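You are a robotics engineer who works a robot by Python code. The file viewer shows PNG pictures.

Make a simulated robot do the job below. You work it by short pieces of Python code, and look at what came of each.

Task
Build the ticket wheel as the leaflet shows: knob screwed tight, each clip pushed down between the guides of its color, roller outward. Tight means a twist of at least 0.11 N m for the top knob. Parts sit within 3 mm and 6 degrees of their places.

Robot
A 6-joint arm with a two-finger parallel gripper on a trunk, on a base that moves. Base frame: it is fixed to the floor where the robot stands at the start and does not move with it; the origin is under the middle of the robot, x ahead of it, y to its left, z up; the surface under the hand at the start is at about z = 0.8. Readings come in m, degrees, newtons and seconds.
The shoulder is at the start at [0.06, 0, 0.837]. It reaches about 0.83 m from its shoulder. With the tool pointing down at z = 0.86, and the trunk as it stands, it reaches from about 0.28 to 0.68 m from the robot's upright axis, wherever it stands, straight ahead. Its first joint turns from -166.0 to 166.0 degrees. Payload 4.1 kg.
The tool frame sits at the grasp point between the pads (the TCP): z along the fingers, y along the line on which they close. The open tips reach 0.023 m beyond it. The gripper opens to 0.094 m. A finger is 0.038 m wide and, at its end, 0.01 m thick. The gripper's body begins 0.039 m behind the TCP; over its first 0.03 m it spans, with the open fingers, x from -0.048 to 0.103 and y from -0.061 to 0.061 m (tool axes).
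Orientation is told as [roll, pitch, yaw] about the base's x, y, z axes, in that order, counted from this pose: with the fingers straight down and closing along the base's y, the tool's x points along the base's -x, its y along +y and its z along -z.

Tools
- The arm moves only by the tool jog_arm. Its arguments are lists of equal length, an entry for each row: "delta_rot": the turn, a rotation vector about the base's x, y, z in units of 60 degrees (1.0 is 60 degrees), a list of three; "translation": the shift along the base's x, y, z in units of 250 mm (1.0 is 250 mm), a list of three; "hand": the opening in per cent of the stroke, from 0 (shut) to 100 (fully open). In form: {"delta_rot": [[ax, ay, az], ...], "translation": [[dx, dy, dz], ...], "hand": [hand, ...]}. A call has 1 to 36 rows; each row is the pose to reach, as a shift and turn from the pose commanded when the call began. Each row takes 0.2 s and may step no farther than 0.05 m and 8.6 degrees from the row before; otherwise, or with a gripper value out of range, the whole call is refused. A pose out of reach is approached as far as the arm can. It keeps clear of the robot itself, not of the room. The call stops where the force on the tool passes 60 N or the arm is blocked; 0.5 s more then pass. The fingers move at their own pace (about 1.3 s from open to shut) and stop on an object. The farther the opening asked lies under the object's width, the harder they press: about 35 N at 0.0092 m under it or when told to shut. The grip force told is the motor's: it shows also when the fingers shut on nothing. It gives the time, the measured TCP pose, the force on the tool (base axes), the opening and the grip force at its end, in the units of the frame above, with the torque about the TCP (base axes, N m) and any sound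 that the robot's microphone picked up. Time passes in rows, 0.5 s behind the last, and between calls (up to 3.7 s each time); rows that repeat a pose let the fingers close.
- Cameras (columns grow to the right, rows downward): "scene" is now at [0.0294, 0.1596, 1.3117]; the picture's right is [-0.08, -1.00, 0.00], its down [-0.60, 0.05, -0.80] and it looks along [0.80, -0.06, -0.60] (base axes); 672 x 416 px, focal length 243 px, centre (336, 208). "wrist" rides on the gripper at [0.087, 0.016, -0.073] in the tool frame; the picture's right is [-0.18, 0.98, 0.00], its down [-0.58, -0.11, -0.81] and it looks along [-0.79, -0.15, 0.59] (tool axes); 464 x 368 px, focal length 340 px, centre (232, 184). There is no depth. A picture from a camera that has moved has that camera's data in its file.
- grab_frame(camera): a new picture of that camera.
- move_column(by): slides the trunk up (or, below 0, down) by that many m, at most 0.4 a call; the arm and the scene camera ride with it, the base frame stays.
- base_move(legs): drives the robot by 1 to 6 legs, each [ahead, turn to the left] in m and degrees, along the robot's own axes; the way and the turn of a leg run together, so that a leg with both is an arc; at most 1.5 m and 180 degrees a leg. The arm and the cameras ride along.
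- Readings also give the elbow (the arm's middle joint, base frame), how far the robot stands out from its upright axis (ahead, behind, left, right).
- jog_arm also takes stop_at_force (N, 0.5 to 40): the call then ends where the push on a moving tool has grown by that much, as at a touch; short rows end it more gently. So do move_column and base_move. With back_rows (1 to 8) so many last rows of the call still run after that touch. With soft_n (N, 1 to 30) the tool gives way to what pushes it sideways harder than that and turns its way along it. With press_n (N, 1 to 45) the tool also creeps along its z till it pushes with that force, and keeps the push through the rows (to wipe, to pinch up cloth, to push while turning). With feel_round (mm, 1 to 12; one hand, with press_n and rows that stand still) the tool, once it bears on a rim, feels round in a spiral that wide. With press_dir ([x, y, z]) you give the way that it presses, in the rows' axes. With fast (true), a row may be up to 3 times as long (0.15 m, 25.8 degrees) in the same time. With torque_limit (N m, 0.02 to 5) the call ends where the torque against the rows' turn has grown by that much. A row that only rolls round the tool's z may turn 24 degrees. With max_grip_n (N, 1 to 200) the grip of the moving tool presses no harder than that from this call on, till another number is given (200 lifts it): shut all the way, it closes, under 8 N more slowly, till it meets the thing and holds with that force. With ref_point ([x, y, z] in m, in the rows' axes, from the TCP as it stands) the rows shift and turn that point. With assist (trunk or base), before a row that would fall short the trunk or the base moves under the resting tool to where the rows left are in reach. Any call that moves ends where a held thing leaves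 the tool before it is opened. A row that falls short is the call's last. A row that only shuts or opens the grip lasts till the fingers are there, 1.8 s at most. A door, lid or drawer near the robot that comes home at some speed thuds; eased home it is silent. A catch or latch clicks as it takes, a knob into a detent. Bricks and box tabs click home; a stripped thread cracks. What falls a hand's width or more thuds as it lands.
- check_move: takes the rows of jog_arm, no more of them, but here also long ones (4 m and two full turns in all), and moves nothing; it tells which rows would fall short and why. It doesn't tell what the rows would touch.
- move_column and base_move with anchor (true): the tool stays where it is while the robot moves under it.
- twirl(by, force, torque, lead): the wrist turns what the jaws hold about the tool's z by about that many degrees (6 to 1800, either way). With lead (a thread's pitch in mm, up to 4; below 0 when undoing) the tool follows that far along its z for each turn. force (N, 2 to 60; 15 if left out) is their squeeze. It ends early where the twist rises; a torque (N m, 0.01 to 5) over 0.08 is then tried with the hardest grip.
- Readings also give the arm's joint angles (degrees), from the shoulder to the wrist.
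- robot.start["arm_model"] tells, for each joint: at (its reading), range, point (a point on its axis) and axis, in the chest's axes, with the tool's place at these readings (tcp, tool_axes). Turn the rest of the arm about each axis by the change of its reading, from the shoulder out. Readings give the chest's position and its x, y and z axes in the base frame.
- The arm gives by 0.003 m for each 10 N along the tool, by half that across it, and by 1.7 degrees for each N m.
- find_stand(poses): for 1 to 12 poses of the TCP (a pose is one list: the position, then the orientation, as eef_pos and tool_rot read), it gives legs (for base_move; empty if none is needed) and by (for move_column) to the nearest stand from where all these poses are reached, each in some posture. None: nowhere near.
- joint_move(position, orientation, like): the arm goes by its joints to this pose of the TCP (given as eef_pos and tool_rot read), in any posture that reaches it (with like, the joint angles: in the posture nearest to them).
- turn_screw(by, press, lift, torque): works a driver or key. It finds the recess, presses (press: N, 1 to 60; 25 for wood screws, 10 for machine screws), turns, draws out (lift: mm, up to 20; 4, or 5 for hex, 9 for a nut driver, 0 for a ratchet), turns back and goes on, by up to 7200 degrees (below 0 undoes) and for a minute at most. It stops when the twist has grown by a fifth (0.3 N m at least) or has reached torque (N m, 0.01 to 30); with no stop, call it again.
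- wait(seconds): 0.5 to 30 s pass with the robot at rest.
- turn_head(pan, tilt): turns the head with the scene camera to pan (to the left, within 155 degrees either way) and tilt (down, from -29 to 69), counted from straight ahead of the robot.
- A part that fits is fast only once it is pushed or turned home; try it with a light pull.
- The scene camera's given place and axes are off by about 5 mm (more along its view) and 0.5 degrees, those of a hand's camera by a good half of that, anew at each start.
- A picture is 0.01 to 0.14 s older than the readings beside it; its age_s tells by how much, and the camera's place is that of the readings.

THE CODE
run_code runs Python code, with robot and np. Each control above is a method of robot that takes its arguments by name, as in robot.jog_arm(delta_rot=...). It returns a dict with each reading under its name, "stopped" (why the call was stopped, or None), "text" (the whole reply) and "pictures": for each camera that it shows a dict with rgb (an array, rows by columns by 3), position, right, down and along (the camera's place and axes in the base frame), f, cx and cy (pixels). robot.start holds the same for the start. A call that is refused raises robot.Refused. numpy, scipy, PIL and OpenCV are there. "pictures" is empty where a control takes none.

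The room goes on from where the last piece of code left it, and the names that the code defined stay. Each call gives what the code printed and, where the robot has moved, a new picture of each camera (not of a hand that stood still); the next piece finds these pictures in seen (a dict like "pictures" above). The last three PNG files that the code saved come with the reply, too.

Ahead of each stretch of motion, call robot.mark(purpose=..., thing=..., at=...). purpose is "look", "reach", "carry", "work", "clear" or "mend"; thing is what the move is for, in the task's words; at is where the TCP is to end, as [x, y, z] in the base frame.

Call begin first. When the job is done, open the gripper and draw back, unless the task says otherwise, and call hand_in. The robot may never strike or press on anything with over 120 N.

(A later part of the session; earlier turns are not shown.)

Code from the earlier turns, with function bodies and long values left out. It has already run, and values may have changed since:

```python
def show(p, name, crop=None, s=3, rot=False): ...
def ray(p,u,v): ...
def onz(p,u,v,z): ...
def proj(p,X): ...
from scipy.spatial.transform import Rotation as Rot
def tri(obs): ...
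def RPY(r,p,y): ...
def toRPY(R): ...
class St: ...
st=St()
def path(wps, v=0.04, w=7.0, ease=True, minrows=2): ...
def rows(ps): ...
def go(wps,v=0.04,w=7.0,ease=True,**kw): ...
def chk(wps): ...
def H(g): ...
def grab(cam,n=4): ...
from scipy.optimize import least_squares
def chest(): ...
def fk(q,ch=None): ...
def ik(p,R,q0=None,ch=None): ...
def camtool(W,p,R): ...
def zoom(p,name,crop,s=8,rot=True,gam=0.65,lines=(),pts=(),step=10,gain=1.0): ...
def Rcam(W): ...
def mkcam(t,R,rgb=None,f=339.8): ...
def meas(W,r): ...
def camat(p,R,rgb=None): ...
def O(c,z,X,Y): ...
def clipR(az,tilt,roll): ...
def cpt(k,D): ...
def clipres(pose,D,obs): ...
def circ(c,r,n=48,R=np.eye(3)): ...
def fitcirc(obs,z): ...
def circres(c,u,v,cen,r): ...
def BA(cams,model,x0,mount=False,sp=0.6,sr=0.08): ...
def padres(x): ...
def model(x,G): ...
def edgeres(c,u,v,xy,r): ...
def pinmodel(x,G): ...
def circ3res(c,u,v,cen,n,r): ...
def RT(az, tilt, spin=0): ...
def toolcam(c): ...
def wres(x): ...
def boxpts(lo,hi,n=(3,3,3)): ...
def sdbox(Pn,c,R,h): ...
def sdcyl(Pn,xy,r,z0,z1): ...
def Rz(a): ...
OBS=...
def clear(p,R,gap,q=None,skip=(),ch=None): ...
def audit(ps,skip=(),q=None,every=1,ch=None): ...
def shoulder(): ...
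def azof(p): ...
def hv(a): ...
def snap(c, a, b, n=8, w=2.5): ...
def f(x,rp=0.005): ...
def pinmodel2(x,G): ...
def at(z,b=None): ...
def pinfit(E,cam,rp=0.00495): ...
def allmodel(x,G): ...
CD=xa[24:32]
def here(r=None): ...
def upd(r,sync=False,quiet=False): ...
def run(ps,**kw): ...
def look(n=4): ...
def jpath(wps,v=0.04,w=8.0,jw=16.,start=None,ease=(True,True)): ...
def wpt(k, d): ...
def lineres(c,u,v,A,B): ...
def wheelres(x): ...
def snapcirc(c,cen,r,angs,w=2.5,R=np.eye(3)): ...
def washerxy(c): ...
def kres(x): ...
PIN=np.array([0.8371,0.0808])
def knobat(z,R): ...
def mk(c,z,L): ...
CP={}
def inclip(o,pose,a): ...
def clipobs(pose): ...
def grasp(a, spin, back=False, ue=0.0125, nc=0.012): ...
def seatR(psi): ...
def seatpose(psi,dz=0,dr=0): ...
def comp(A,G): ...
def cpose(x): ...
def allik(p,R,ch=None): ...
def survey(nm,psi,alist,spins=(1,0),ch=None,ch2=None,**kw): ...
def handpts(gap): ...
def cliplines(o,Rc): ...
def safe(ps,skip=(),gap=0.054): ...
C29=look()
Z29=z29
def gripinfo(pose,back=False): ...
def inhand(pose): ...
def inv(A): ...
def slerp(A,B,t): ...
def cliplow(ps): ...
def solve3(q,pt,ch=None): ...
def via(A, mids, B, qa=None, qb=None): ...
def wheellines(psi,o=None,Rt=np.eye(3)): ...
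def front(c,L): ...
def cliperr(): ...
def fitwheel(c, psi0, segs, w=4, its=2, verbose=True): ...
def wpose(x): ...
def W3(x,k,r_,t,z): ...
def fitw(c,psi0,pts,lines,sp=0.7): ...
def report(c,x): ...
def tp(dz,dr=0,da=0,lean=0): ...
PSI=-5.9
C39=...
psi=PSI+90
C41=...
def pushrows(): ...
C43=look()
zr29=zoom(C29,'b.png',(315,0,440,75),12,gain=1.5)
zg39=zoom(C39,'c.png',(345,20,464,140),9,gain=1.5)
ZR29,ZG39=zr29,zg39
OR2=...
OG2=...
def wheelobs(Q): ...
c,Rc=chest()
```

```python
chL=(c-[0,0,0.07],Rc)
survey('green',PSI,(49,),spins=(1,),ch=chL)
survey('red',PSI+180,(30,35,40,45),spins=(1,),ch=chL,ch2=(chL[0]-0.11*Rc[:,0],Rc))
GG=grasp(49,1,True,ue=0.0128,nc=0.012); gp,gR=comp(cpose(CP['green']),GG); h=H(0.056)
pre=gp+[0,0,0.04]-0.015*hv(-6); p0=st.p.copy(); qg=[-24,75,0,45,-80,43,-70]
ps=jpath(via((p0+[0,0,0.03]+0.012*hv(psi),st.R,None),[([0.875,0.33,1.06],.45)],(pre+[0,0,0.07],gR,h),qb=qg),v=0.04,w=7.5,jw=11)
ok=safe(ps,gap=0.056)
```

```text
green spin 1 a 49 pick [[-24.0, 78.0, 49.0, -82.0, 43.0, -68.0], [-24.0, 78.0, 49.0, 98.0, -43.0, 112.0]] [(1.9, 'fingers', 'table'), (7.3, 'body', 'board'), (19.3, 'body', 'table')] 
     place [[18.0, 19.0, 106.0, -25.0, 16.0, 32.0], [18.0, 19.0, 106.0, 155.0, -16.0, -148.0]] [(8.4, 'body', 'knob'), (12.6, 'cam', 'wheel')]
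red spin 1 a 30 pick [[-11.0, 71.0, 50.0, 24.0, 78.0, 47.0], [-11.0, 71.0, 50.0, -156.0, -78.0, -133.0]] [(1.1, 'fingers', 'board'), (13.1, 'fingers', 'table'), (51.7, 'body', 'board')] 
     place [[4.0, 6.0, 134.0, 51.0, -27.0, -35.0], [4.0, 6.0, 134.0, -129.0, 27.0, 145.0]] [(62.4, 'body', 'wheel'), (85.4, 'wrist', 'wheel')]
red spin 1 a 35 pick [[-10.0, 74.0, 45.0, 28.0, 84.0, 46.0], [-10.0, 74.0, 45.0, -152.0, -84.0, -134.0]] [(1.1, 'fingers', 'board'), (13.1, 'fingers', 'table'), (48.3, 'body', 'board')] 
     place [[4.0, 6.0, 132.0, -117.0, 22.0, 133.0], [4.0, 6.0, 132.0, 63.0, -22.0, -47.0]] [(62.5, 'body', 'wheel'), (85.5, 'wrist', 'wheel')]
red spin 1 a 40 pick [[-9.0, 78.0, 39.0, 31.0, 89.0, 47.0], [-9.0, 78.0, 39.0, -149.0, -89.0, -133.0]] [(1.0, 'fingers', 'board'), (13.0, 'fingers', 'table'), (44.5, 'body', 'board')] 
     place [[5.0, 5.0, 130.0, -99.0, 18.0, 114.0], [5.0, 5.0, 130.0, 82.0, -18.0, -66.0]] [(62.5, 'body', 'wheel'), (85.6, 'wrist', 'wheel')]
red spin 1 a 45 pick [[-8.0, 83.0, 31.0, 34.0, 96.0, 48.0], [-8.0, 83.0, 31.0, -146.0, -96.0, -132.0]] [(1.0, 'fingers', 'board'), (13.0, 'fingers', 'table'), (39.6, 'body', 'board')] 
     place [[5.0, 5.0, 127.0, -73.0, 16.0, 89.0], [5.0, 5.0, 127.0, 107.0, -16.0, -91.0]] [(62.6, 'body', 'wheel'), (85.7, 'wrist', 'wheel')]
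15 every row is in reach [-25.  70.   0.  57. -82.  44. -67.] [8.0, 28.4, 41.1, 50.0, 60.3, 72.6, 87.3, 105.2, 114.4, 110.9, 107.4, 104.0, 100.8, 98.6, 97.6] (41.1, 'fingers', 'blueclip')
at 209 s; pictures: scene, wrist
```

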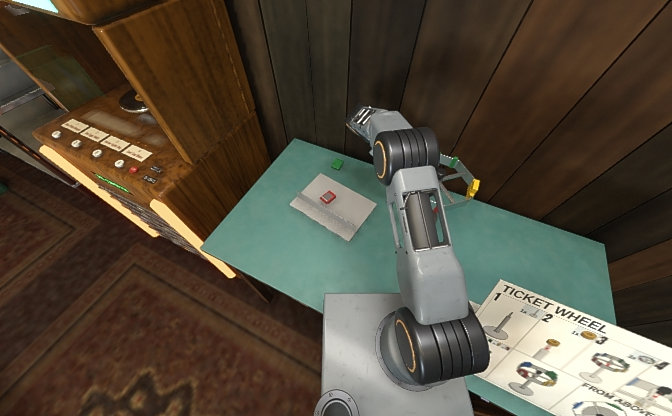

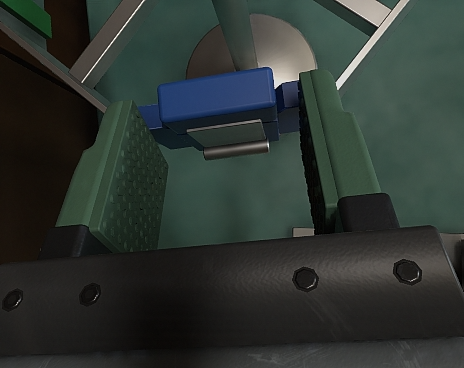

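```python
Rb=Rc@RPY(0,90,0)
def probe(pc,R=Rb):
    w=[(c+Rc@[0.5,0.05,-0.1],Rc@RPY(0,0,-40),100),(c+Rc@[0.45,0.0,-0.2],Rc@RPY(0,30,0)@Rz(80),100),(c+Rc@[0.36,pc[1],pc[2]],R@Rz(160),100),(c+Rc@np.array(pc),R@Rz(160),100)]
    t=robot.check_move(**rows(w))['text']; return t[:125]
for z in (0.93,0.90,0.88,0.87,0.86,0.85,0.84,0.83):
    print(z,probe([0.16,0,z-c[2]]))
for y in (-0.08,0.06,0.18):
    for x_ in (0.1,0.03): print(x_,y,probe([x_,y,0.805-c[2]]))
```

```text
0.93 would fall short: row 4 (row 4: the arm would meet the robot's body; short by 0.046 m and 0.0 degrees; the last pose is in re
0.9 would fall short: row 4 (row 4: the arm would meet the robot's body; short by 0.046 m and 0.0 degrees; the last pose is in re
0.88 would fall short: row 4 (row 4: the arm would meet the robot's body; short by 0.046 m and 0.0 degrees; the last pose is in re
0.87 would fall short: row 4 (row 4: the arm would meet the robot's body; short by 0.046 m and 0.0 degrees; the last pose is in re
0.86 would fall short: row 4 (row 4: the arm would meet the robot's body; short by 0.046 m and 0.0 degrees; the last pose is in re
0.85 every row is in reach
0.84 every row is in reach
0.83 every row is in reach
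0.1 -0.08 every row is in reach
0.03 -0.08 would fall short: row 4 (row 4: joint 6 at its end (1 is at the shoulder); short by 0.024 m and 0.0 degrees; another posture 
0.1 0.06 every row is in reach
0.03 0.06 every row is in reach
0.1 0.18 would fall short: row 3 (row 3: joint 5 at its end (1 is at the shoulder); short by 0.047 m and 23.0 degrees; another posture
0.03 0.18 would fall short: row 3 (row 3: joint 5 at its end (1 is at the shoulder); short by 0.047 m and 23.0 degrees; another posture
at 209 s; pictures: scene, wrist
```

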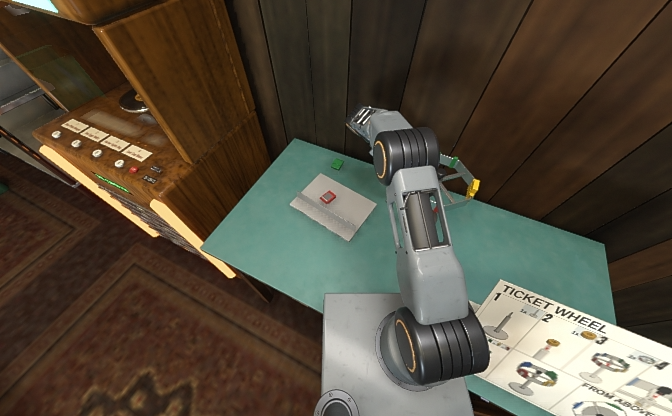

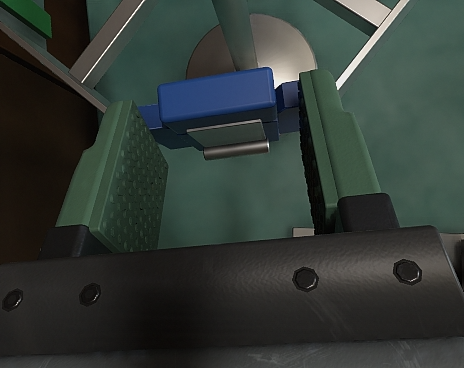

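```python
ps=jpath(via((p0+[0,0,0.03]+0.012*hv(psi),st.R,None),[([0.875,0.33,1.06],.45)],(pre+[0,0,0.055],gR,h),qb=qg),v=0.04,w=7.5,jw=11)
if safe(ps,gap=0.056):
    robot.mark(purpose='reach',thing='green clip',at=gp.tolist())
    r=run(ps)
    if not r['stopped']:
        r=upd(robot.move_column(by=-0.055),sync=True); print(r['chest position'],pre)
    C44=look(); S44=grab('scene')
    z44=zoom(C44,'a.png',(110,20,350,240),5,gain=1.4,lines=cliplines(*cpose(CP['green'])))
    zoom(S44,'b.png',(385,100,525,230),8,rot=False,gam=0.9)
```

```text
15 every row is in reach [-25.  72.   0.  56. -83.  44. -65.] [8.0, 28.4, 41.2, 50.0, 60.3, 72.6, 87.3, 105.2, 114.5, 110.9, 107.4, 104.0, 100.8, 93.2, 84.5] (41.2, 'fingers', 'blueclip')
stop: None | pos [0.9238 0.4698 0.9253] err mm [ 0.2  1.  -0.4] deg [-0.5  0.6 -0.6] F [-0.6, -0.2, 0.1] M [-0.03, -0.01, -0.01] gap 0.0556 gf 0.1 q [-25.0, 72.8, 0.0, 54.7, -80.9, 44.3, -67.4] {}
stop: None | pos [0.9222 0.47   0.871 ] err mm [0. 0. 0.] deg [0. 0. 0.] F [1.0, 0.4, -0.3] M [0.05, 0.01, -0.01] gap 0.0556 gf 0.0 q [-25.0, 72.6, 0.0, 55.0, -81.0, 44.2, -67.3] {}
[0.3077, 0.0298, 1.0819] [0.9236 0.4688 0.8706]
at 214 s; pictures: scene, wrist, a.png, b.png
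```

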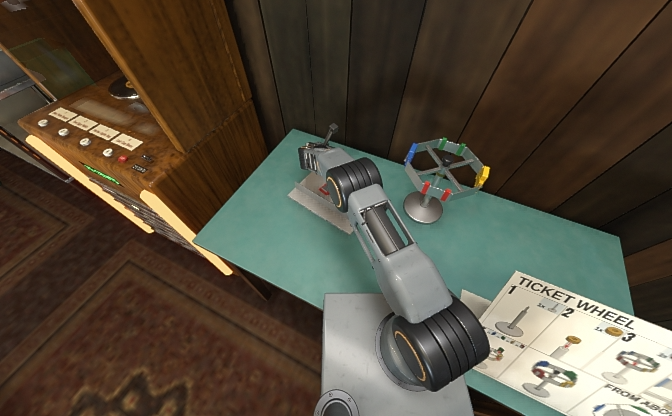

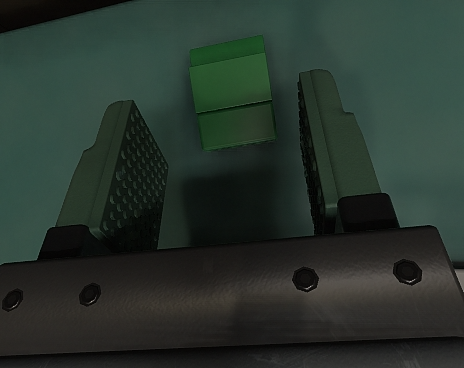

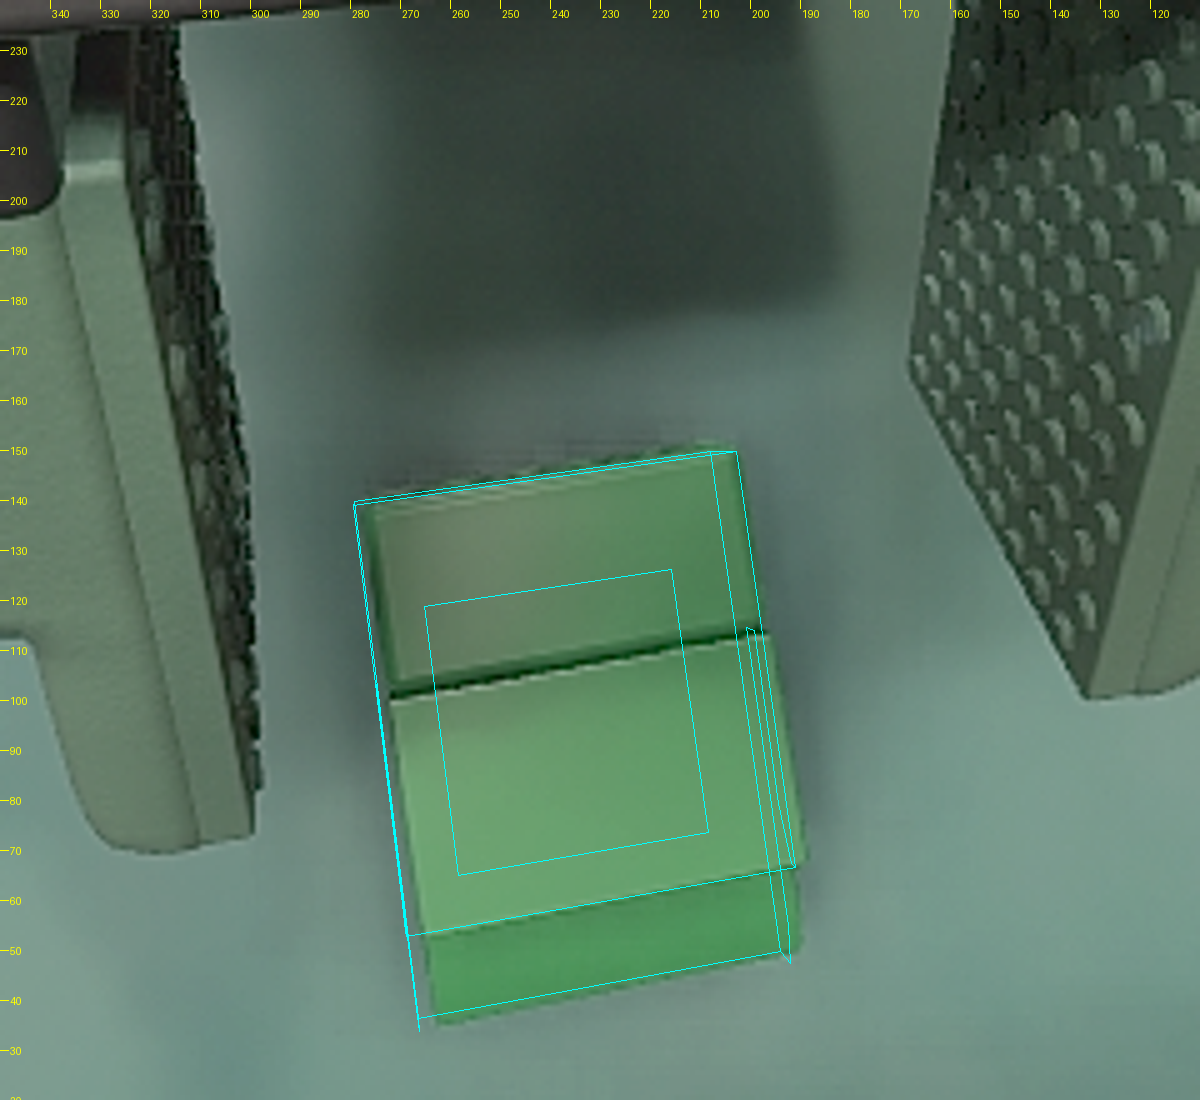

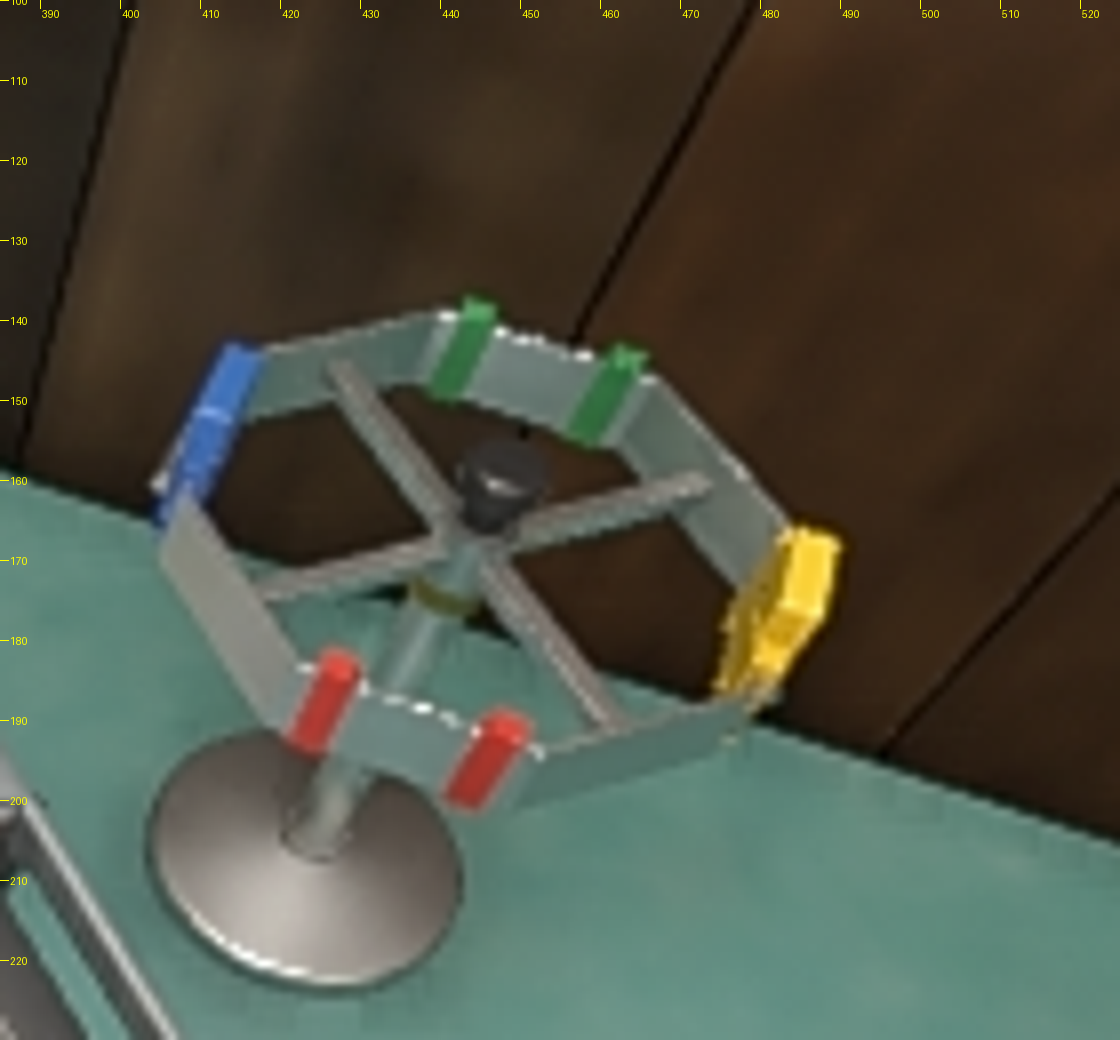

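```python
CP['green'][:3]+=-1.2*gR[:,1]-0.4*hv(-6); CP['green'][3]+=0.2
gp,gR=comp(cpose(CP['green']),GG)
r=run([(gp+[0,0,d]-e_*hv(-6),gR,h) for d,e_ in ((0.034,0.012),(0.024,0.006),(0.015,0.002))])
r=run([(gp+[0,0,d],gR,h) for d in (0.010,0.006,0.003,0.001,0)],stop_at_force=4)
cn,ue=gripinfo(cpose(CP['green']),True)
if abs(ue-0.0128)<0.0016 and cn[2]>-0.0035 and np.linalg.norm(r['ft_force'])<3: r=run([(st.p,st.R,0)])
C45=look()
z45=zoom(C45,'a.png',(110,0,330,190),5.5,gain=1.4,lines=cliplines(*cpose(CP['green'])))
```

```text
stop: None | pos [0.9356 0.4679 0.8451] err mm [-0.6 -0.7 -0.6] deg [-0.1 -0.2  0.1] F [0.2, -0.1, 0.2] M [-0.05, 0.02, 0.03] gap 0.0556 gf 0.0 q [-23.9, 78.0, 0.0, 49.3, -82.7, 42.8, -66.8] {}
stop: None | pos [0.9375 0.4684 0.8293] err mm [-0.7 -0.1 -1.3] deg [-0.1 -0.1 -0. ] F [-0.2, 0.0, -0.3] M [0.0, -0.01, -0.03] gap 0.0556 gf 0.0 q [-23.8, 80.9, 0.0, 46.2, -82.5, 42.8, -67.1] {}
finger corner in clip [-0.2  2.3 -0.6] edge at guide u 12.9
stop: None | pos [0.9375 0.4682 0.8299] err mm [-0.8 -0.2 -0.7] deg [-0.  -0.2  0. ] F [-1.0, 0.7, 0.7] M [0.06, -0.01, -0.01] gap 0.0385 gf 35.1 q [-23.8, 80.6, 0.0, 46.8, -82.9, 42.8, -66.6] {'mean force': [-0.13, -0.1, -0.02]}
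at 218 s; pictures: scene, wrist, a.png
```

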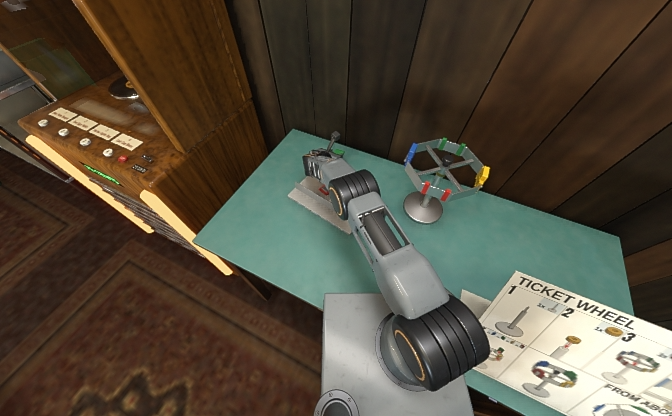

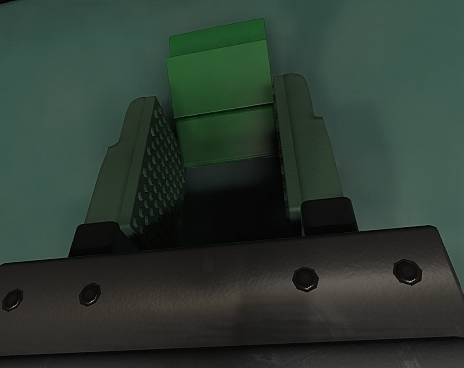

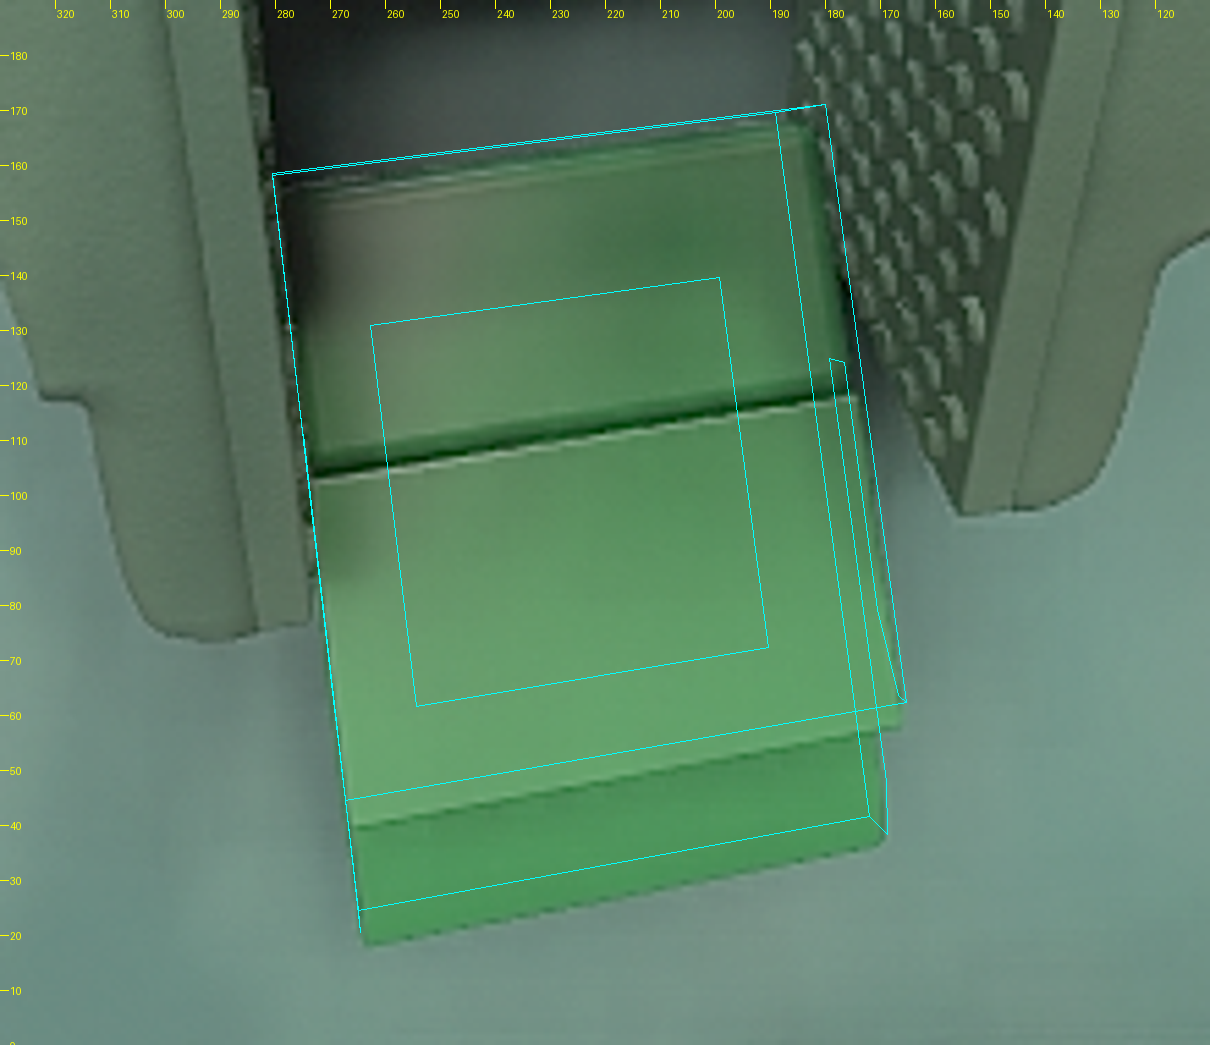

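```python
Z45=z45
rc=inclip(O(C29,ZR29,380,447),CP['red'],-14); rt_=inclip(O(C29,ZR29,380,371),CP['red'],-14); rr=np.linalg.norm(rt_-rc); tilt=np.degrees(np.arctan2(rc[2],rc[1])+np.arcsin(rr/np.hypot(rc[1],rc[2]))); print(rc,rr,tilt)
cg=CP['green'].copy(); cg[4]=(tilt*2+10)/3
IH0=inhand(cpose(cg)); tc=toolcam(C45)
GPT=[((-20,42.9,-13.8),(352,830)),((20,42.9,-13.8),(904,726)),((-20,19,-13.8),(312,477)),((20,19,-13.8),(858,393)),((-20,55,-3.6),(364,948)),((20,55,-3.6),(888,845))]
def ihf(x): return IH0[0]+IH0[1]@np.array([x[3],x[0],x[1]])/1000, IH0[1]@Rot.from_euler('x',x[2],degrees=True).as_matrix()
print(proj(tc,IH0[0]+IH0[1]@np.array([-20,42.9,-13.8])/1000),Z45(352,830)[1:])
s=least_squares(lambda x:np.r_[np.ravel([proj(tc,ihf(x)[0]+ihf(x)[1]@np.array(k)/1000)-Z45(*q)[1:] for k,q in GPT])/0.5,x[1]/0.6,x[2]/0.8,x[3]/0.3],[1.5,0,0,0]); print(s.x,s.fun.round(1))
IH=ihf(s.x*[1,1,1,0]); del OBS['green']; psi=PSI
vp,vR,_=tp(0.058,0.0003); p0=st.p.copy(); qv=[18,19,0,106,-25,16,32]
ps=jpath(via((p0+[-0.003,0,0.035],st.R,None),[([0.915,0.42,1.0],.22),([0.90,0.30,1.13],.55),([0.915,0.15,1.165],.88),(vp+[0,0.008,0.03],1)],(vp,vR,None),qb=qv),v=0.037,w=7.5,jw=10)
ok=safe(ps,gap=0.039); cl=cliplow(ps); print(cl)
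```

```text
[-14.   44.5   3.7] 3.423448553724737 9.149989010453238
[268.1215  43.4006] (266.0, 39.09090909090909)
[1.7888 0.8646 0.3211 0.4388] [ 1.   0.9 -1.3 -0.8  1.3  0.3 -1.9 -0.1  0.3  0.7  1.5 -1.2  1.4  0.4
  1.5]
29 every row is in reach [ 18.  16.   0. 101. -16.  24.  23.] [18.1, 48.2, 80.6, 92.2, 93.3, 94.2, 95.0, 95.8, 96.9, 98.1, 99.4, 95.6, 92.1, 89.1, 86.0, 83.5, 82.5, 82.7, 83.1, 83.5, 82.0, 79.5, 78.2, 78.2, 79.4, 74.6, 63.6, 47.1, 40.1] (40.1, 'cam', 'knob')
[(10, 'table'), (40, 'table'), (57, 'wall'), (60, 'wall'), (63, 'wall'), (65, 'wall'), (67, 'wall'), (68, 'wall'), (70, 'wall'), (71, 'wall'), (73, 'wall'), (74, 'wall'), (75, 'wall'), (76, 'wall'), (76, 'wall'), (76, 'wall'), (75, 'wall'), (73, 'wall'), (71, 'wall'), (69, 'wall'), (67, 'wall'), (66, 'wall'), (65, 'wall'), (66, 'wall'), (67, 'wall'), (63, 'wheel'), (51, 'wheel'), (27, 'wheel'), (16, 'wheel')]
at 218 s; pictures: scene, wrist
```

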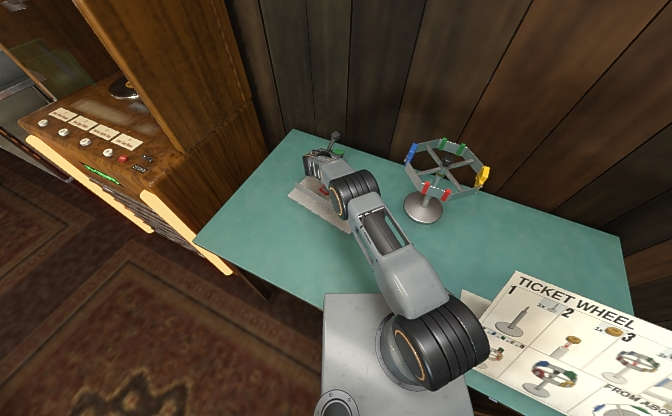

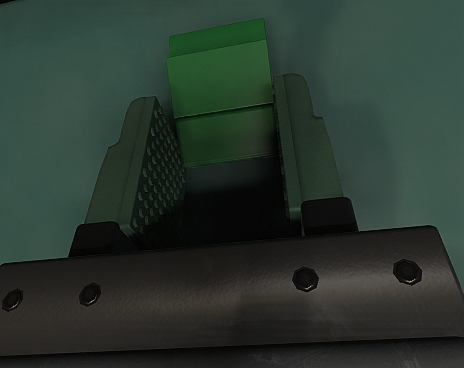

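```python
vp,vR,_=tp(0.058,0.0003)
ps=jpath(via((p0+[-0.003,0,0.035],st.R,None),[([0.915,0.42,0.99],.22),([0.90,0.30,1.115],.55),([0.915,0.16,1.145],.85),(vp+[0,0.01,0.02],.99)],(vp,vR,None),qb=qv),v=0.038,w=8,jw=11)+[tp(z,0.0003) for z in (0.052,0.047,0.0445)]
ok=safe(ps,gap=0.039); cl=cliplow(ps); print(cl)
if ok and min(cl[1:-4])[0]>15:
    robot.mark(purpose='carry',thing='green clip',at=tp(0)[0].tolist())
    r=run(ps); cliperr()
    C46=look(); S46=grab('scene')
    z46=zoom(C46,'a.png',(80,0,360,190),5.3,gain=1.4,lines=front(C46,wheellines(psi))+[(l,'red') for l in cliplines(*comp(here(),IH))])
    zoom(S46,'b.png',(385,80,545,230),7,rot=False,gam=0.9)
```

```text
30 every row is in reach [ 18.  17.   0. 102. -18.  22.  24.] [18.4, 49.0, 80.7, 92.3, 93.5, 94.4, 95.2, 96.2, 97.3, 95.3, 88.2, 83.3, 79.2, 75.4, 71.8, 70.3, 70.2, 70.4, 70.4, 68.8, 69.9, 73.0, 68.5, 63.8, 57.7, 47.1, 40.1, 35.2, 31.5, 29.8] (29.8, 'cam', 'knob')
[(10, 'table'), (41, 'table'), (57, 'wall'), (61, 'wall'), (63, 'wall'), (66, 'wall'), (68, 'wall'), (69, 'wall'), (71, 'wall'), (73, 'wall'), (74, 'wall'), (75, 'wall'), (76, 'wall'), (77, 'wall'), (77, 'wall'), (76, 'wall'), (71, 'wheel'), (67, 'wheel'), (63, 'wheel'), (59, 'wheel'), (55, 'wheel'), (52, 'wheel'), (48, 'wheel'), (45, 'wheel'), (41, 'wheel'), (27, 'wheel'), (16, 'wheel'), (10, 'wheel'), (5, 'wheel'), (3, 'wheel')]
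stop: None | pos [0.9126 0.0727 1.0969] err mm [-0.8 -0.3 -0.8] deg [-0.   0.   0.1] F [-0.1, 0.2, -0.3] M [-0.01, 0.05, -0.01] gap 0.0385 gf 34.7 q [17.6, 17.2, 0.0, 102.7, -17.7, 21.7, 24.2] {}
clip: side 0.3  above seat 43.7  outward -0.5 mm [ 0.  -0.1 -0. ]
at 224 s; pictures: scene, wrist, a.png, b.png
```

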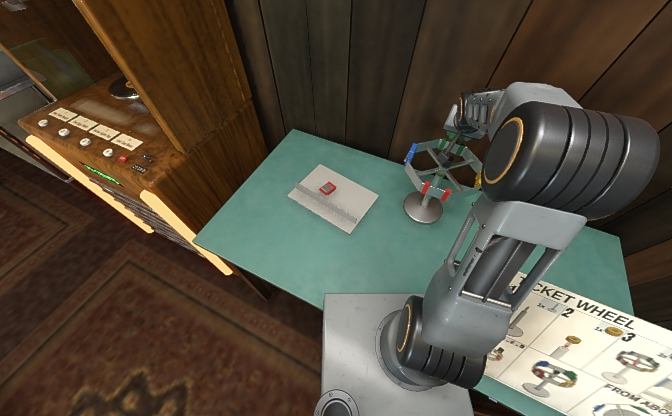

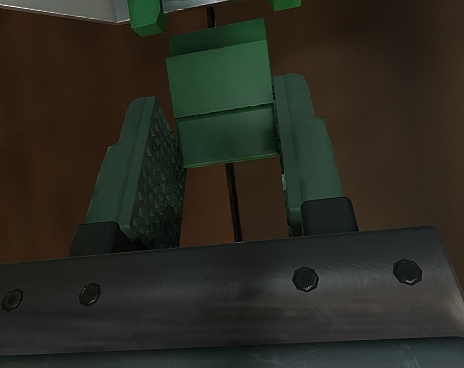

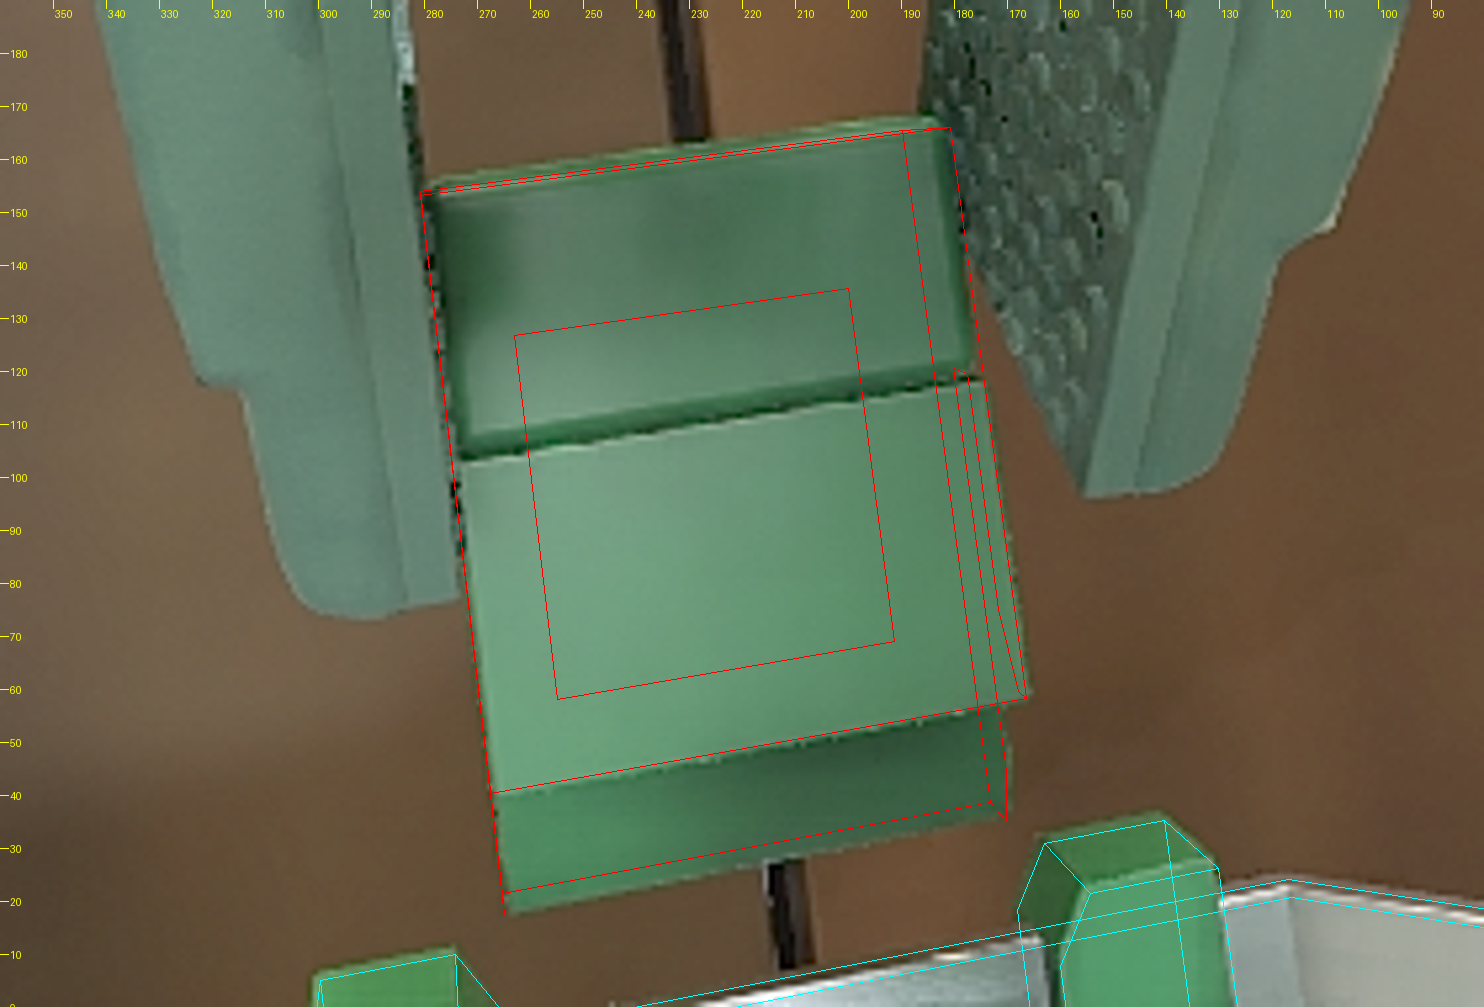

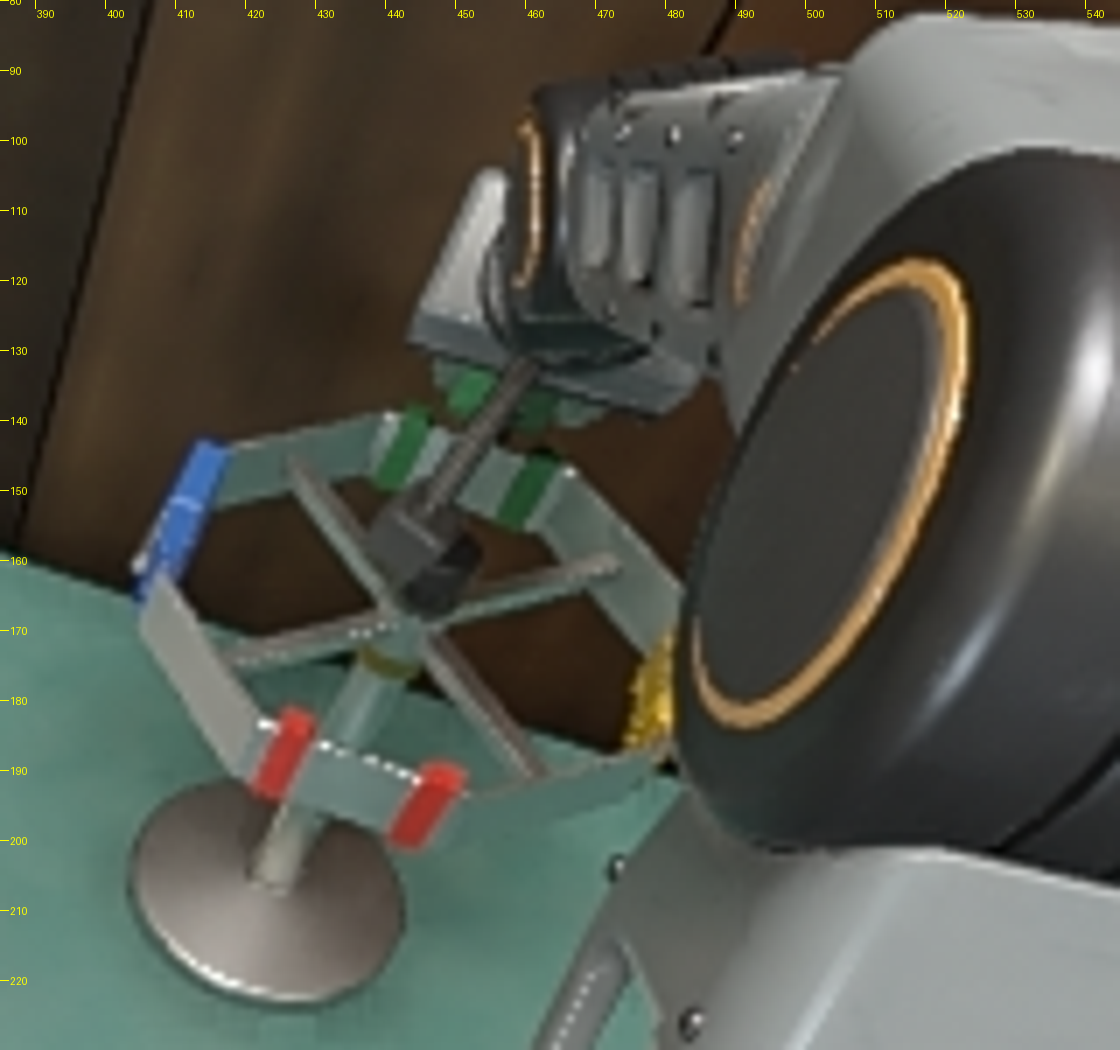

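```python
print(st.p, here()[0]); cliperr()
print(OBS.keys())
```

```text
[0.9134 0.0729 1.0976] [0.9126 0.0727 1.0969]
clip: side 0.3  above seat 43.7  outward -0.5 mm [ 0.  -0.1 -0. ]
dict_keys(['table', 'wall', 'post', 'foot', 'board', 'strip', 'leaflet', 'wheel', 'red', 'knob', 'yellowclip', 'blueclip'])
at 224 s; pictures: none, as the robot has not moved
```

```python
robot.mark(purpose='work',thing='green clip',at=[float(v) for v in tp(0)[0]])
ps=[tp(z,0.0007 if z>0.028 else 0.0003) for z in (0.041,0.037,0.033,0.029,0.025,0.021,0.016,0.011,0.006,0.002)]+[tp(-0.001,0.0002,lean=.5),tp(-0.004,lean=1.6),tp(-0.006,lean=2.0),tp(-0.0075,lean=2.1)]
r=run(ps,stop_at_force=9); print(r['text']); cliperr()
```

```text
stop: None | pos [0.915  0.072  1.0499] err mm [ 0.3 -0.8  3.4] deg [-0.1 -0.6 -0.3] F [0.5, -0.1, 7.0] M [0.0, -0.18, -0.02] gap 0.0385 gf 35.0 q [17.7, 21.9, 0.0, 104.3, -22.6, 17.1, 29.9] {}
time_s: 227.0
eef_pos: [0.9157, 0.072, 1.0499]
tool_rot: [0.0, -38.4, -6.1]
ft_force: [0.5, -0.1, 7.0]
moment: [0.0, -0.18, -0.02]
finger_gap: 0.0385
grip_force: 35.0
joint angles: [17.7, 21.9, 0.0, 104.3, -22.6, 17.1, 29.9]
elbow: [0.5138, 0.0645, 1.3593]
joints allow a turn about the tool's z of: [140.0, -200.0]
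trunk travel left (down, up): [-0.512, 0.078]
robot x, y, heading: [0.3115, 0.0298, 21.9]
stands out: [0.618, 0.255, 0.277, 0.268]
chest position: [0.3072, 0.0297, 1.0821]
chest axes: [[0.9282, 0.372, 0.0005], [-0.372, 0.9282, -0.0002], [-0.0005, 0.0, 1.0]]
head pan, tilt: [0.1, 55.9]
clip: side 0.8  above seat -3.8  outward 0.6 mm [-1.5  0.3 -0. ]
at 227 s; pictures: scene, wrist
```

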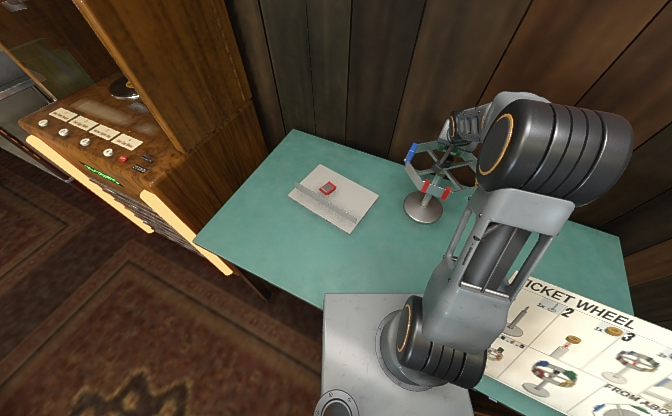

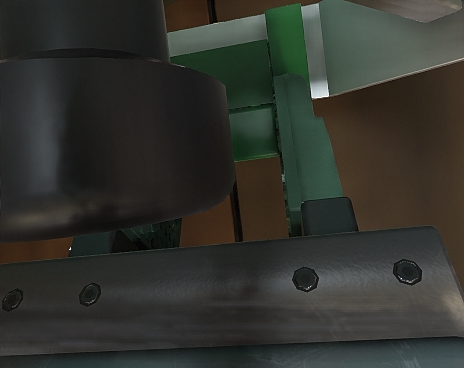

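```python
robot.mark(purpose='clear',thing='green clip',at=[float(v) for v in tp(0)[0]+[0,0,0.09]])
run([tp(0,lean=0.6)]); cliperr()
run([(st.p,st.R,H(0.056))]); cliperr()
C47=look()
zoom(C47,'a.png',(0,0,464,368),2.4,gain=1.5,lines=front(C47,cliplines(*seatpose(psi))+wheellines(psi)),step=20)
zoom(C47,'b.png',(160,0,400,240),4,gain=1.5,step=20)
```

```text
stop: None | pos [0.9134 0.0724 1.0516] err mm [-0.2 -0.5 -1.8] deg [ 0.1  0.  -0.1] F [-0.3, 0.4, -0.3] M [0.03, -0.03, 0.02] gap 0.0385 gf 35.0 q [17.7, 21.1, 0.0, 105.3, -23.6, 16.1, 30.7] {}
clip: side 0.5  above seat -1.8  outward -0.3 mm [-0.7  0.1  0.1]
stop: None | pos [0.9133 0.0724 1.0518] err mm [-0.2 -0.5 -1.6] deg [ 0.1  0.  -0.1] F [0.6, 0.4, -0.4] M [-0.03, -0.03, 0.01] gap 0.0558 gf 0.0 q [17.7, 21.1, 0.0, 105.3, -23.6, 16.0, 30.7] {'mean force': [0.56, 0.03, -0.09]}
clip: side 0.4  above seat -1.6  outward -0.3 mm [-0.6  0.1  0.1]
at 228 s; pictures: scene, wrist, a.png, b.png
```

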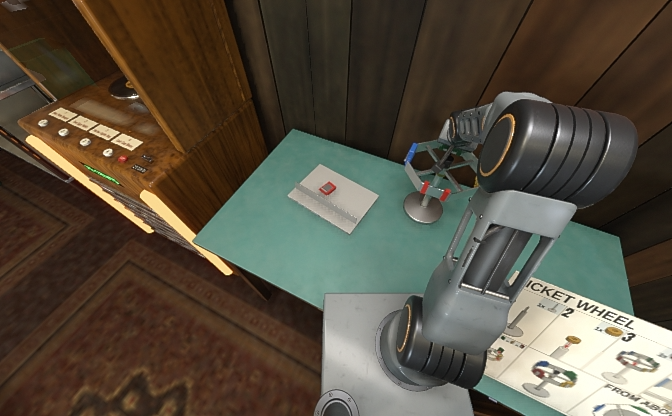

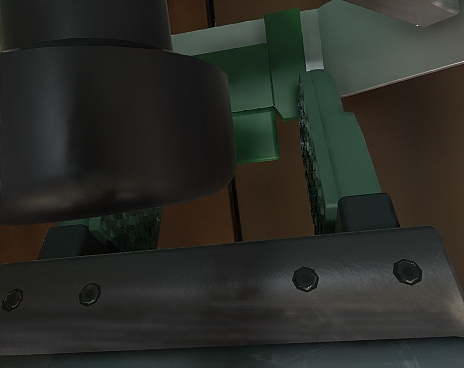

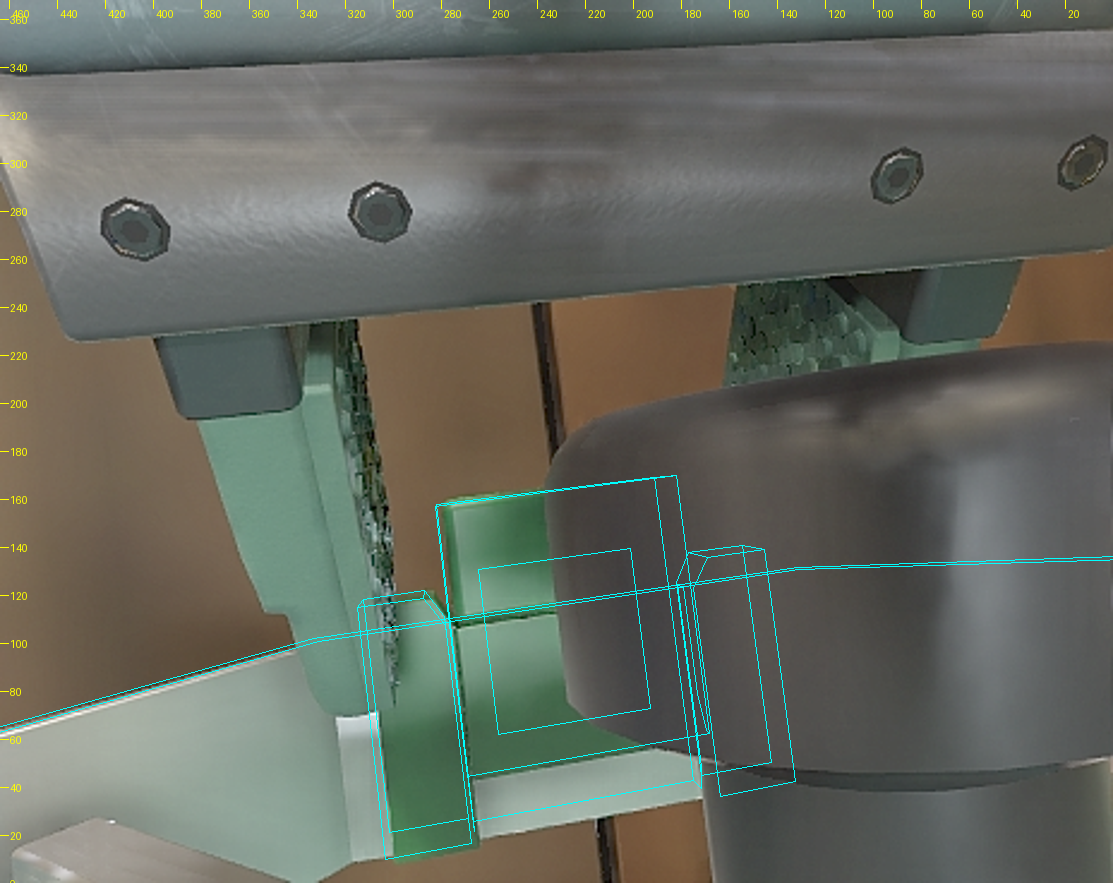

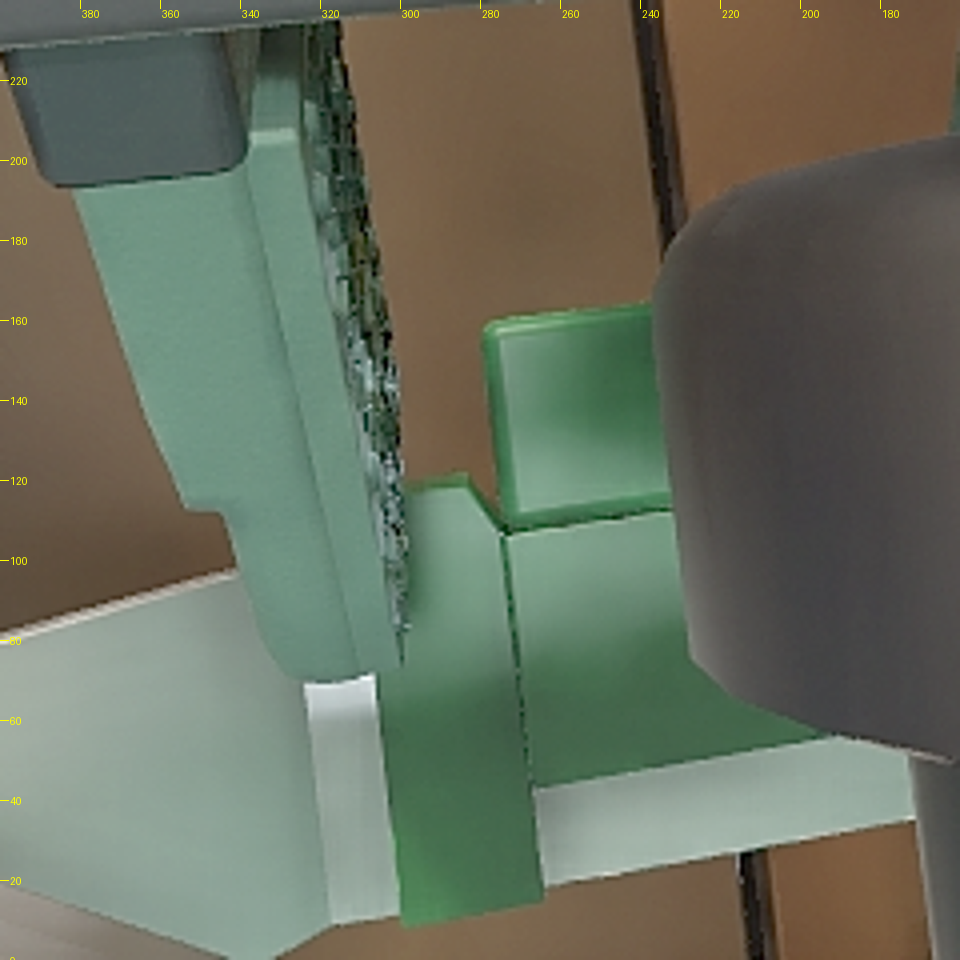

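```python
def seatobs(ps_):
    o,Rc=seatpose(ps_)
    return lambda Q:np.minimum(sdbox(Q,o+Rc@[0,.0275,-.0069],Rc,np.array([.02,.0275,.0069])),sdbox(Q,o+Rc@[0,.046,.003],Rc,np.array([.014,.003,.003])))
OBS['greenclip']=seatobs(PSI)
ch0=chest(); print(ch0)
print(CP['red'])
```

```text
(array([0.3077, 0.0297, 1.082 ]), array([[ 0.9282, -0.372 ,  0.    ],
       [ 0.372 ,  0.9282,  0.    ],
       [ 0.    ,  0.    ,  1.    ]]))
[804.1438 418.841  825.6366 156.8396  -0.6956   0.1247]
at 228 s; pictures: none, as the robot has not moved
```

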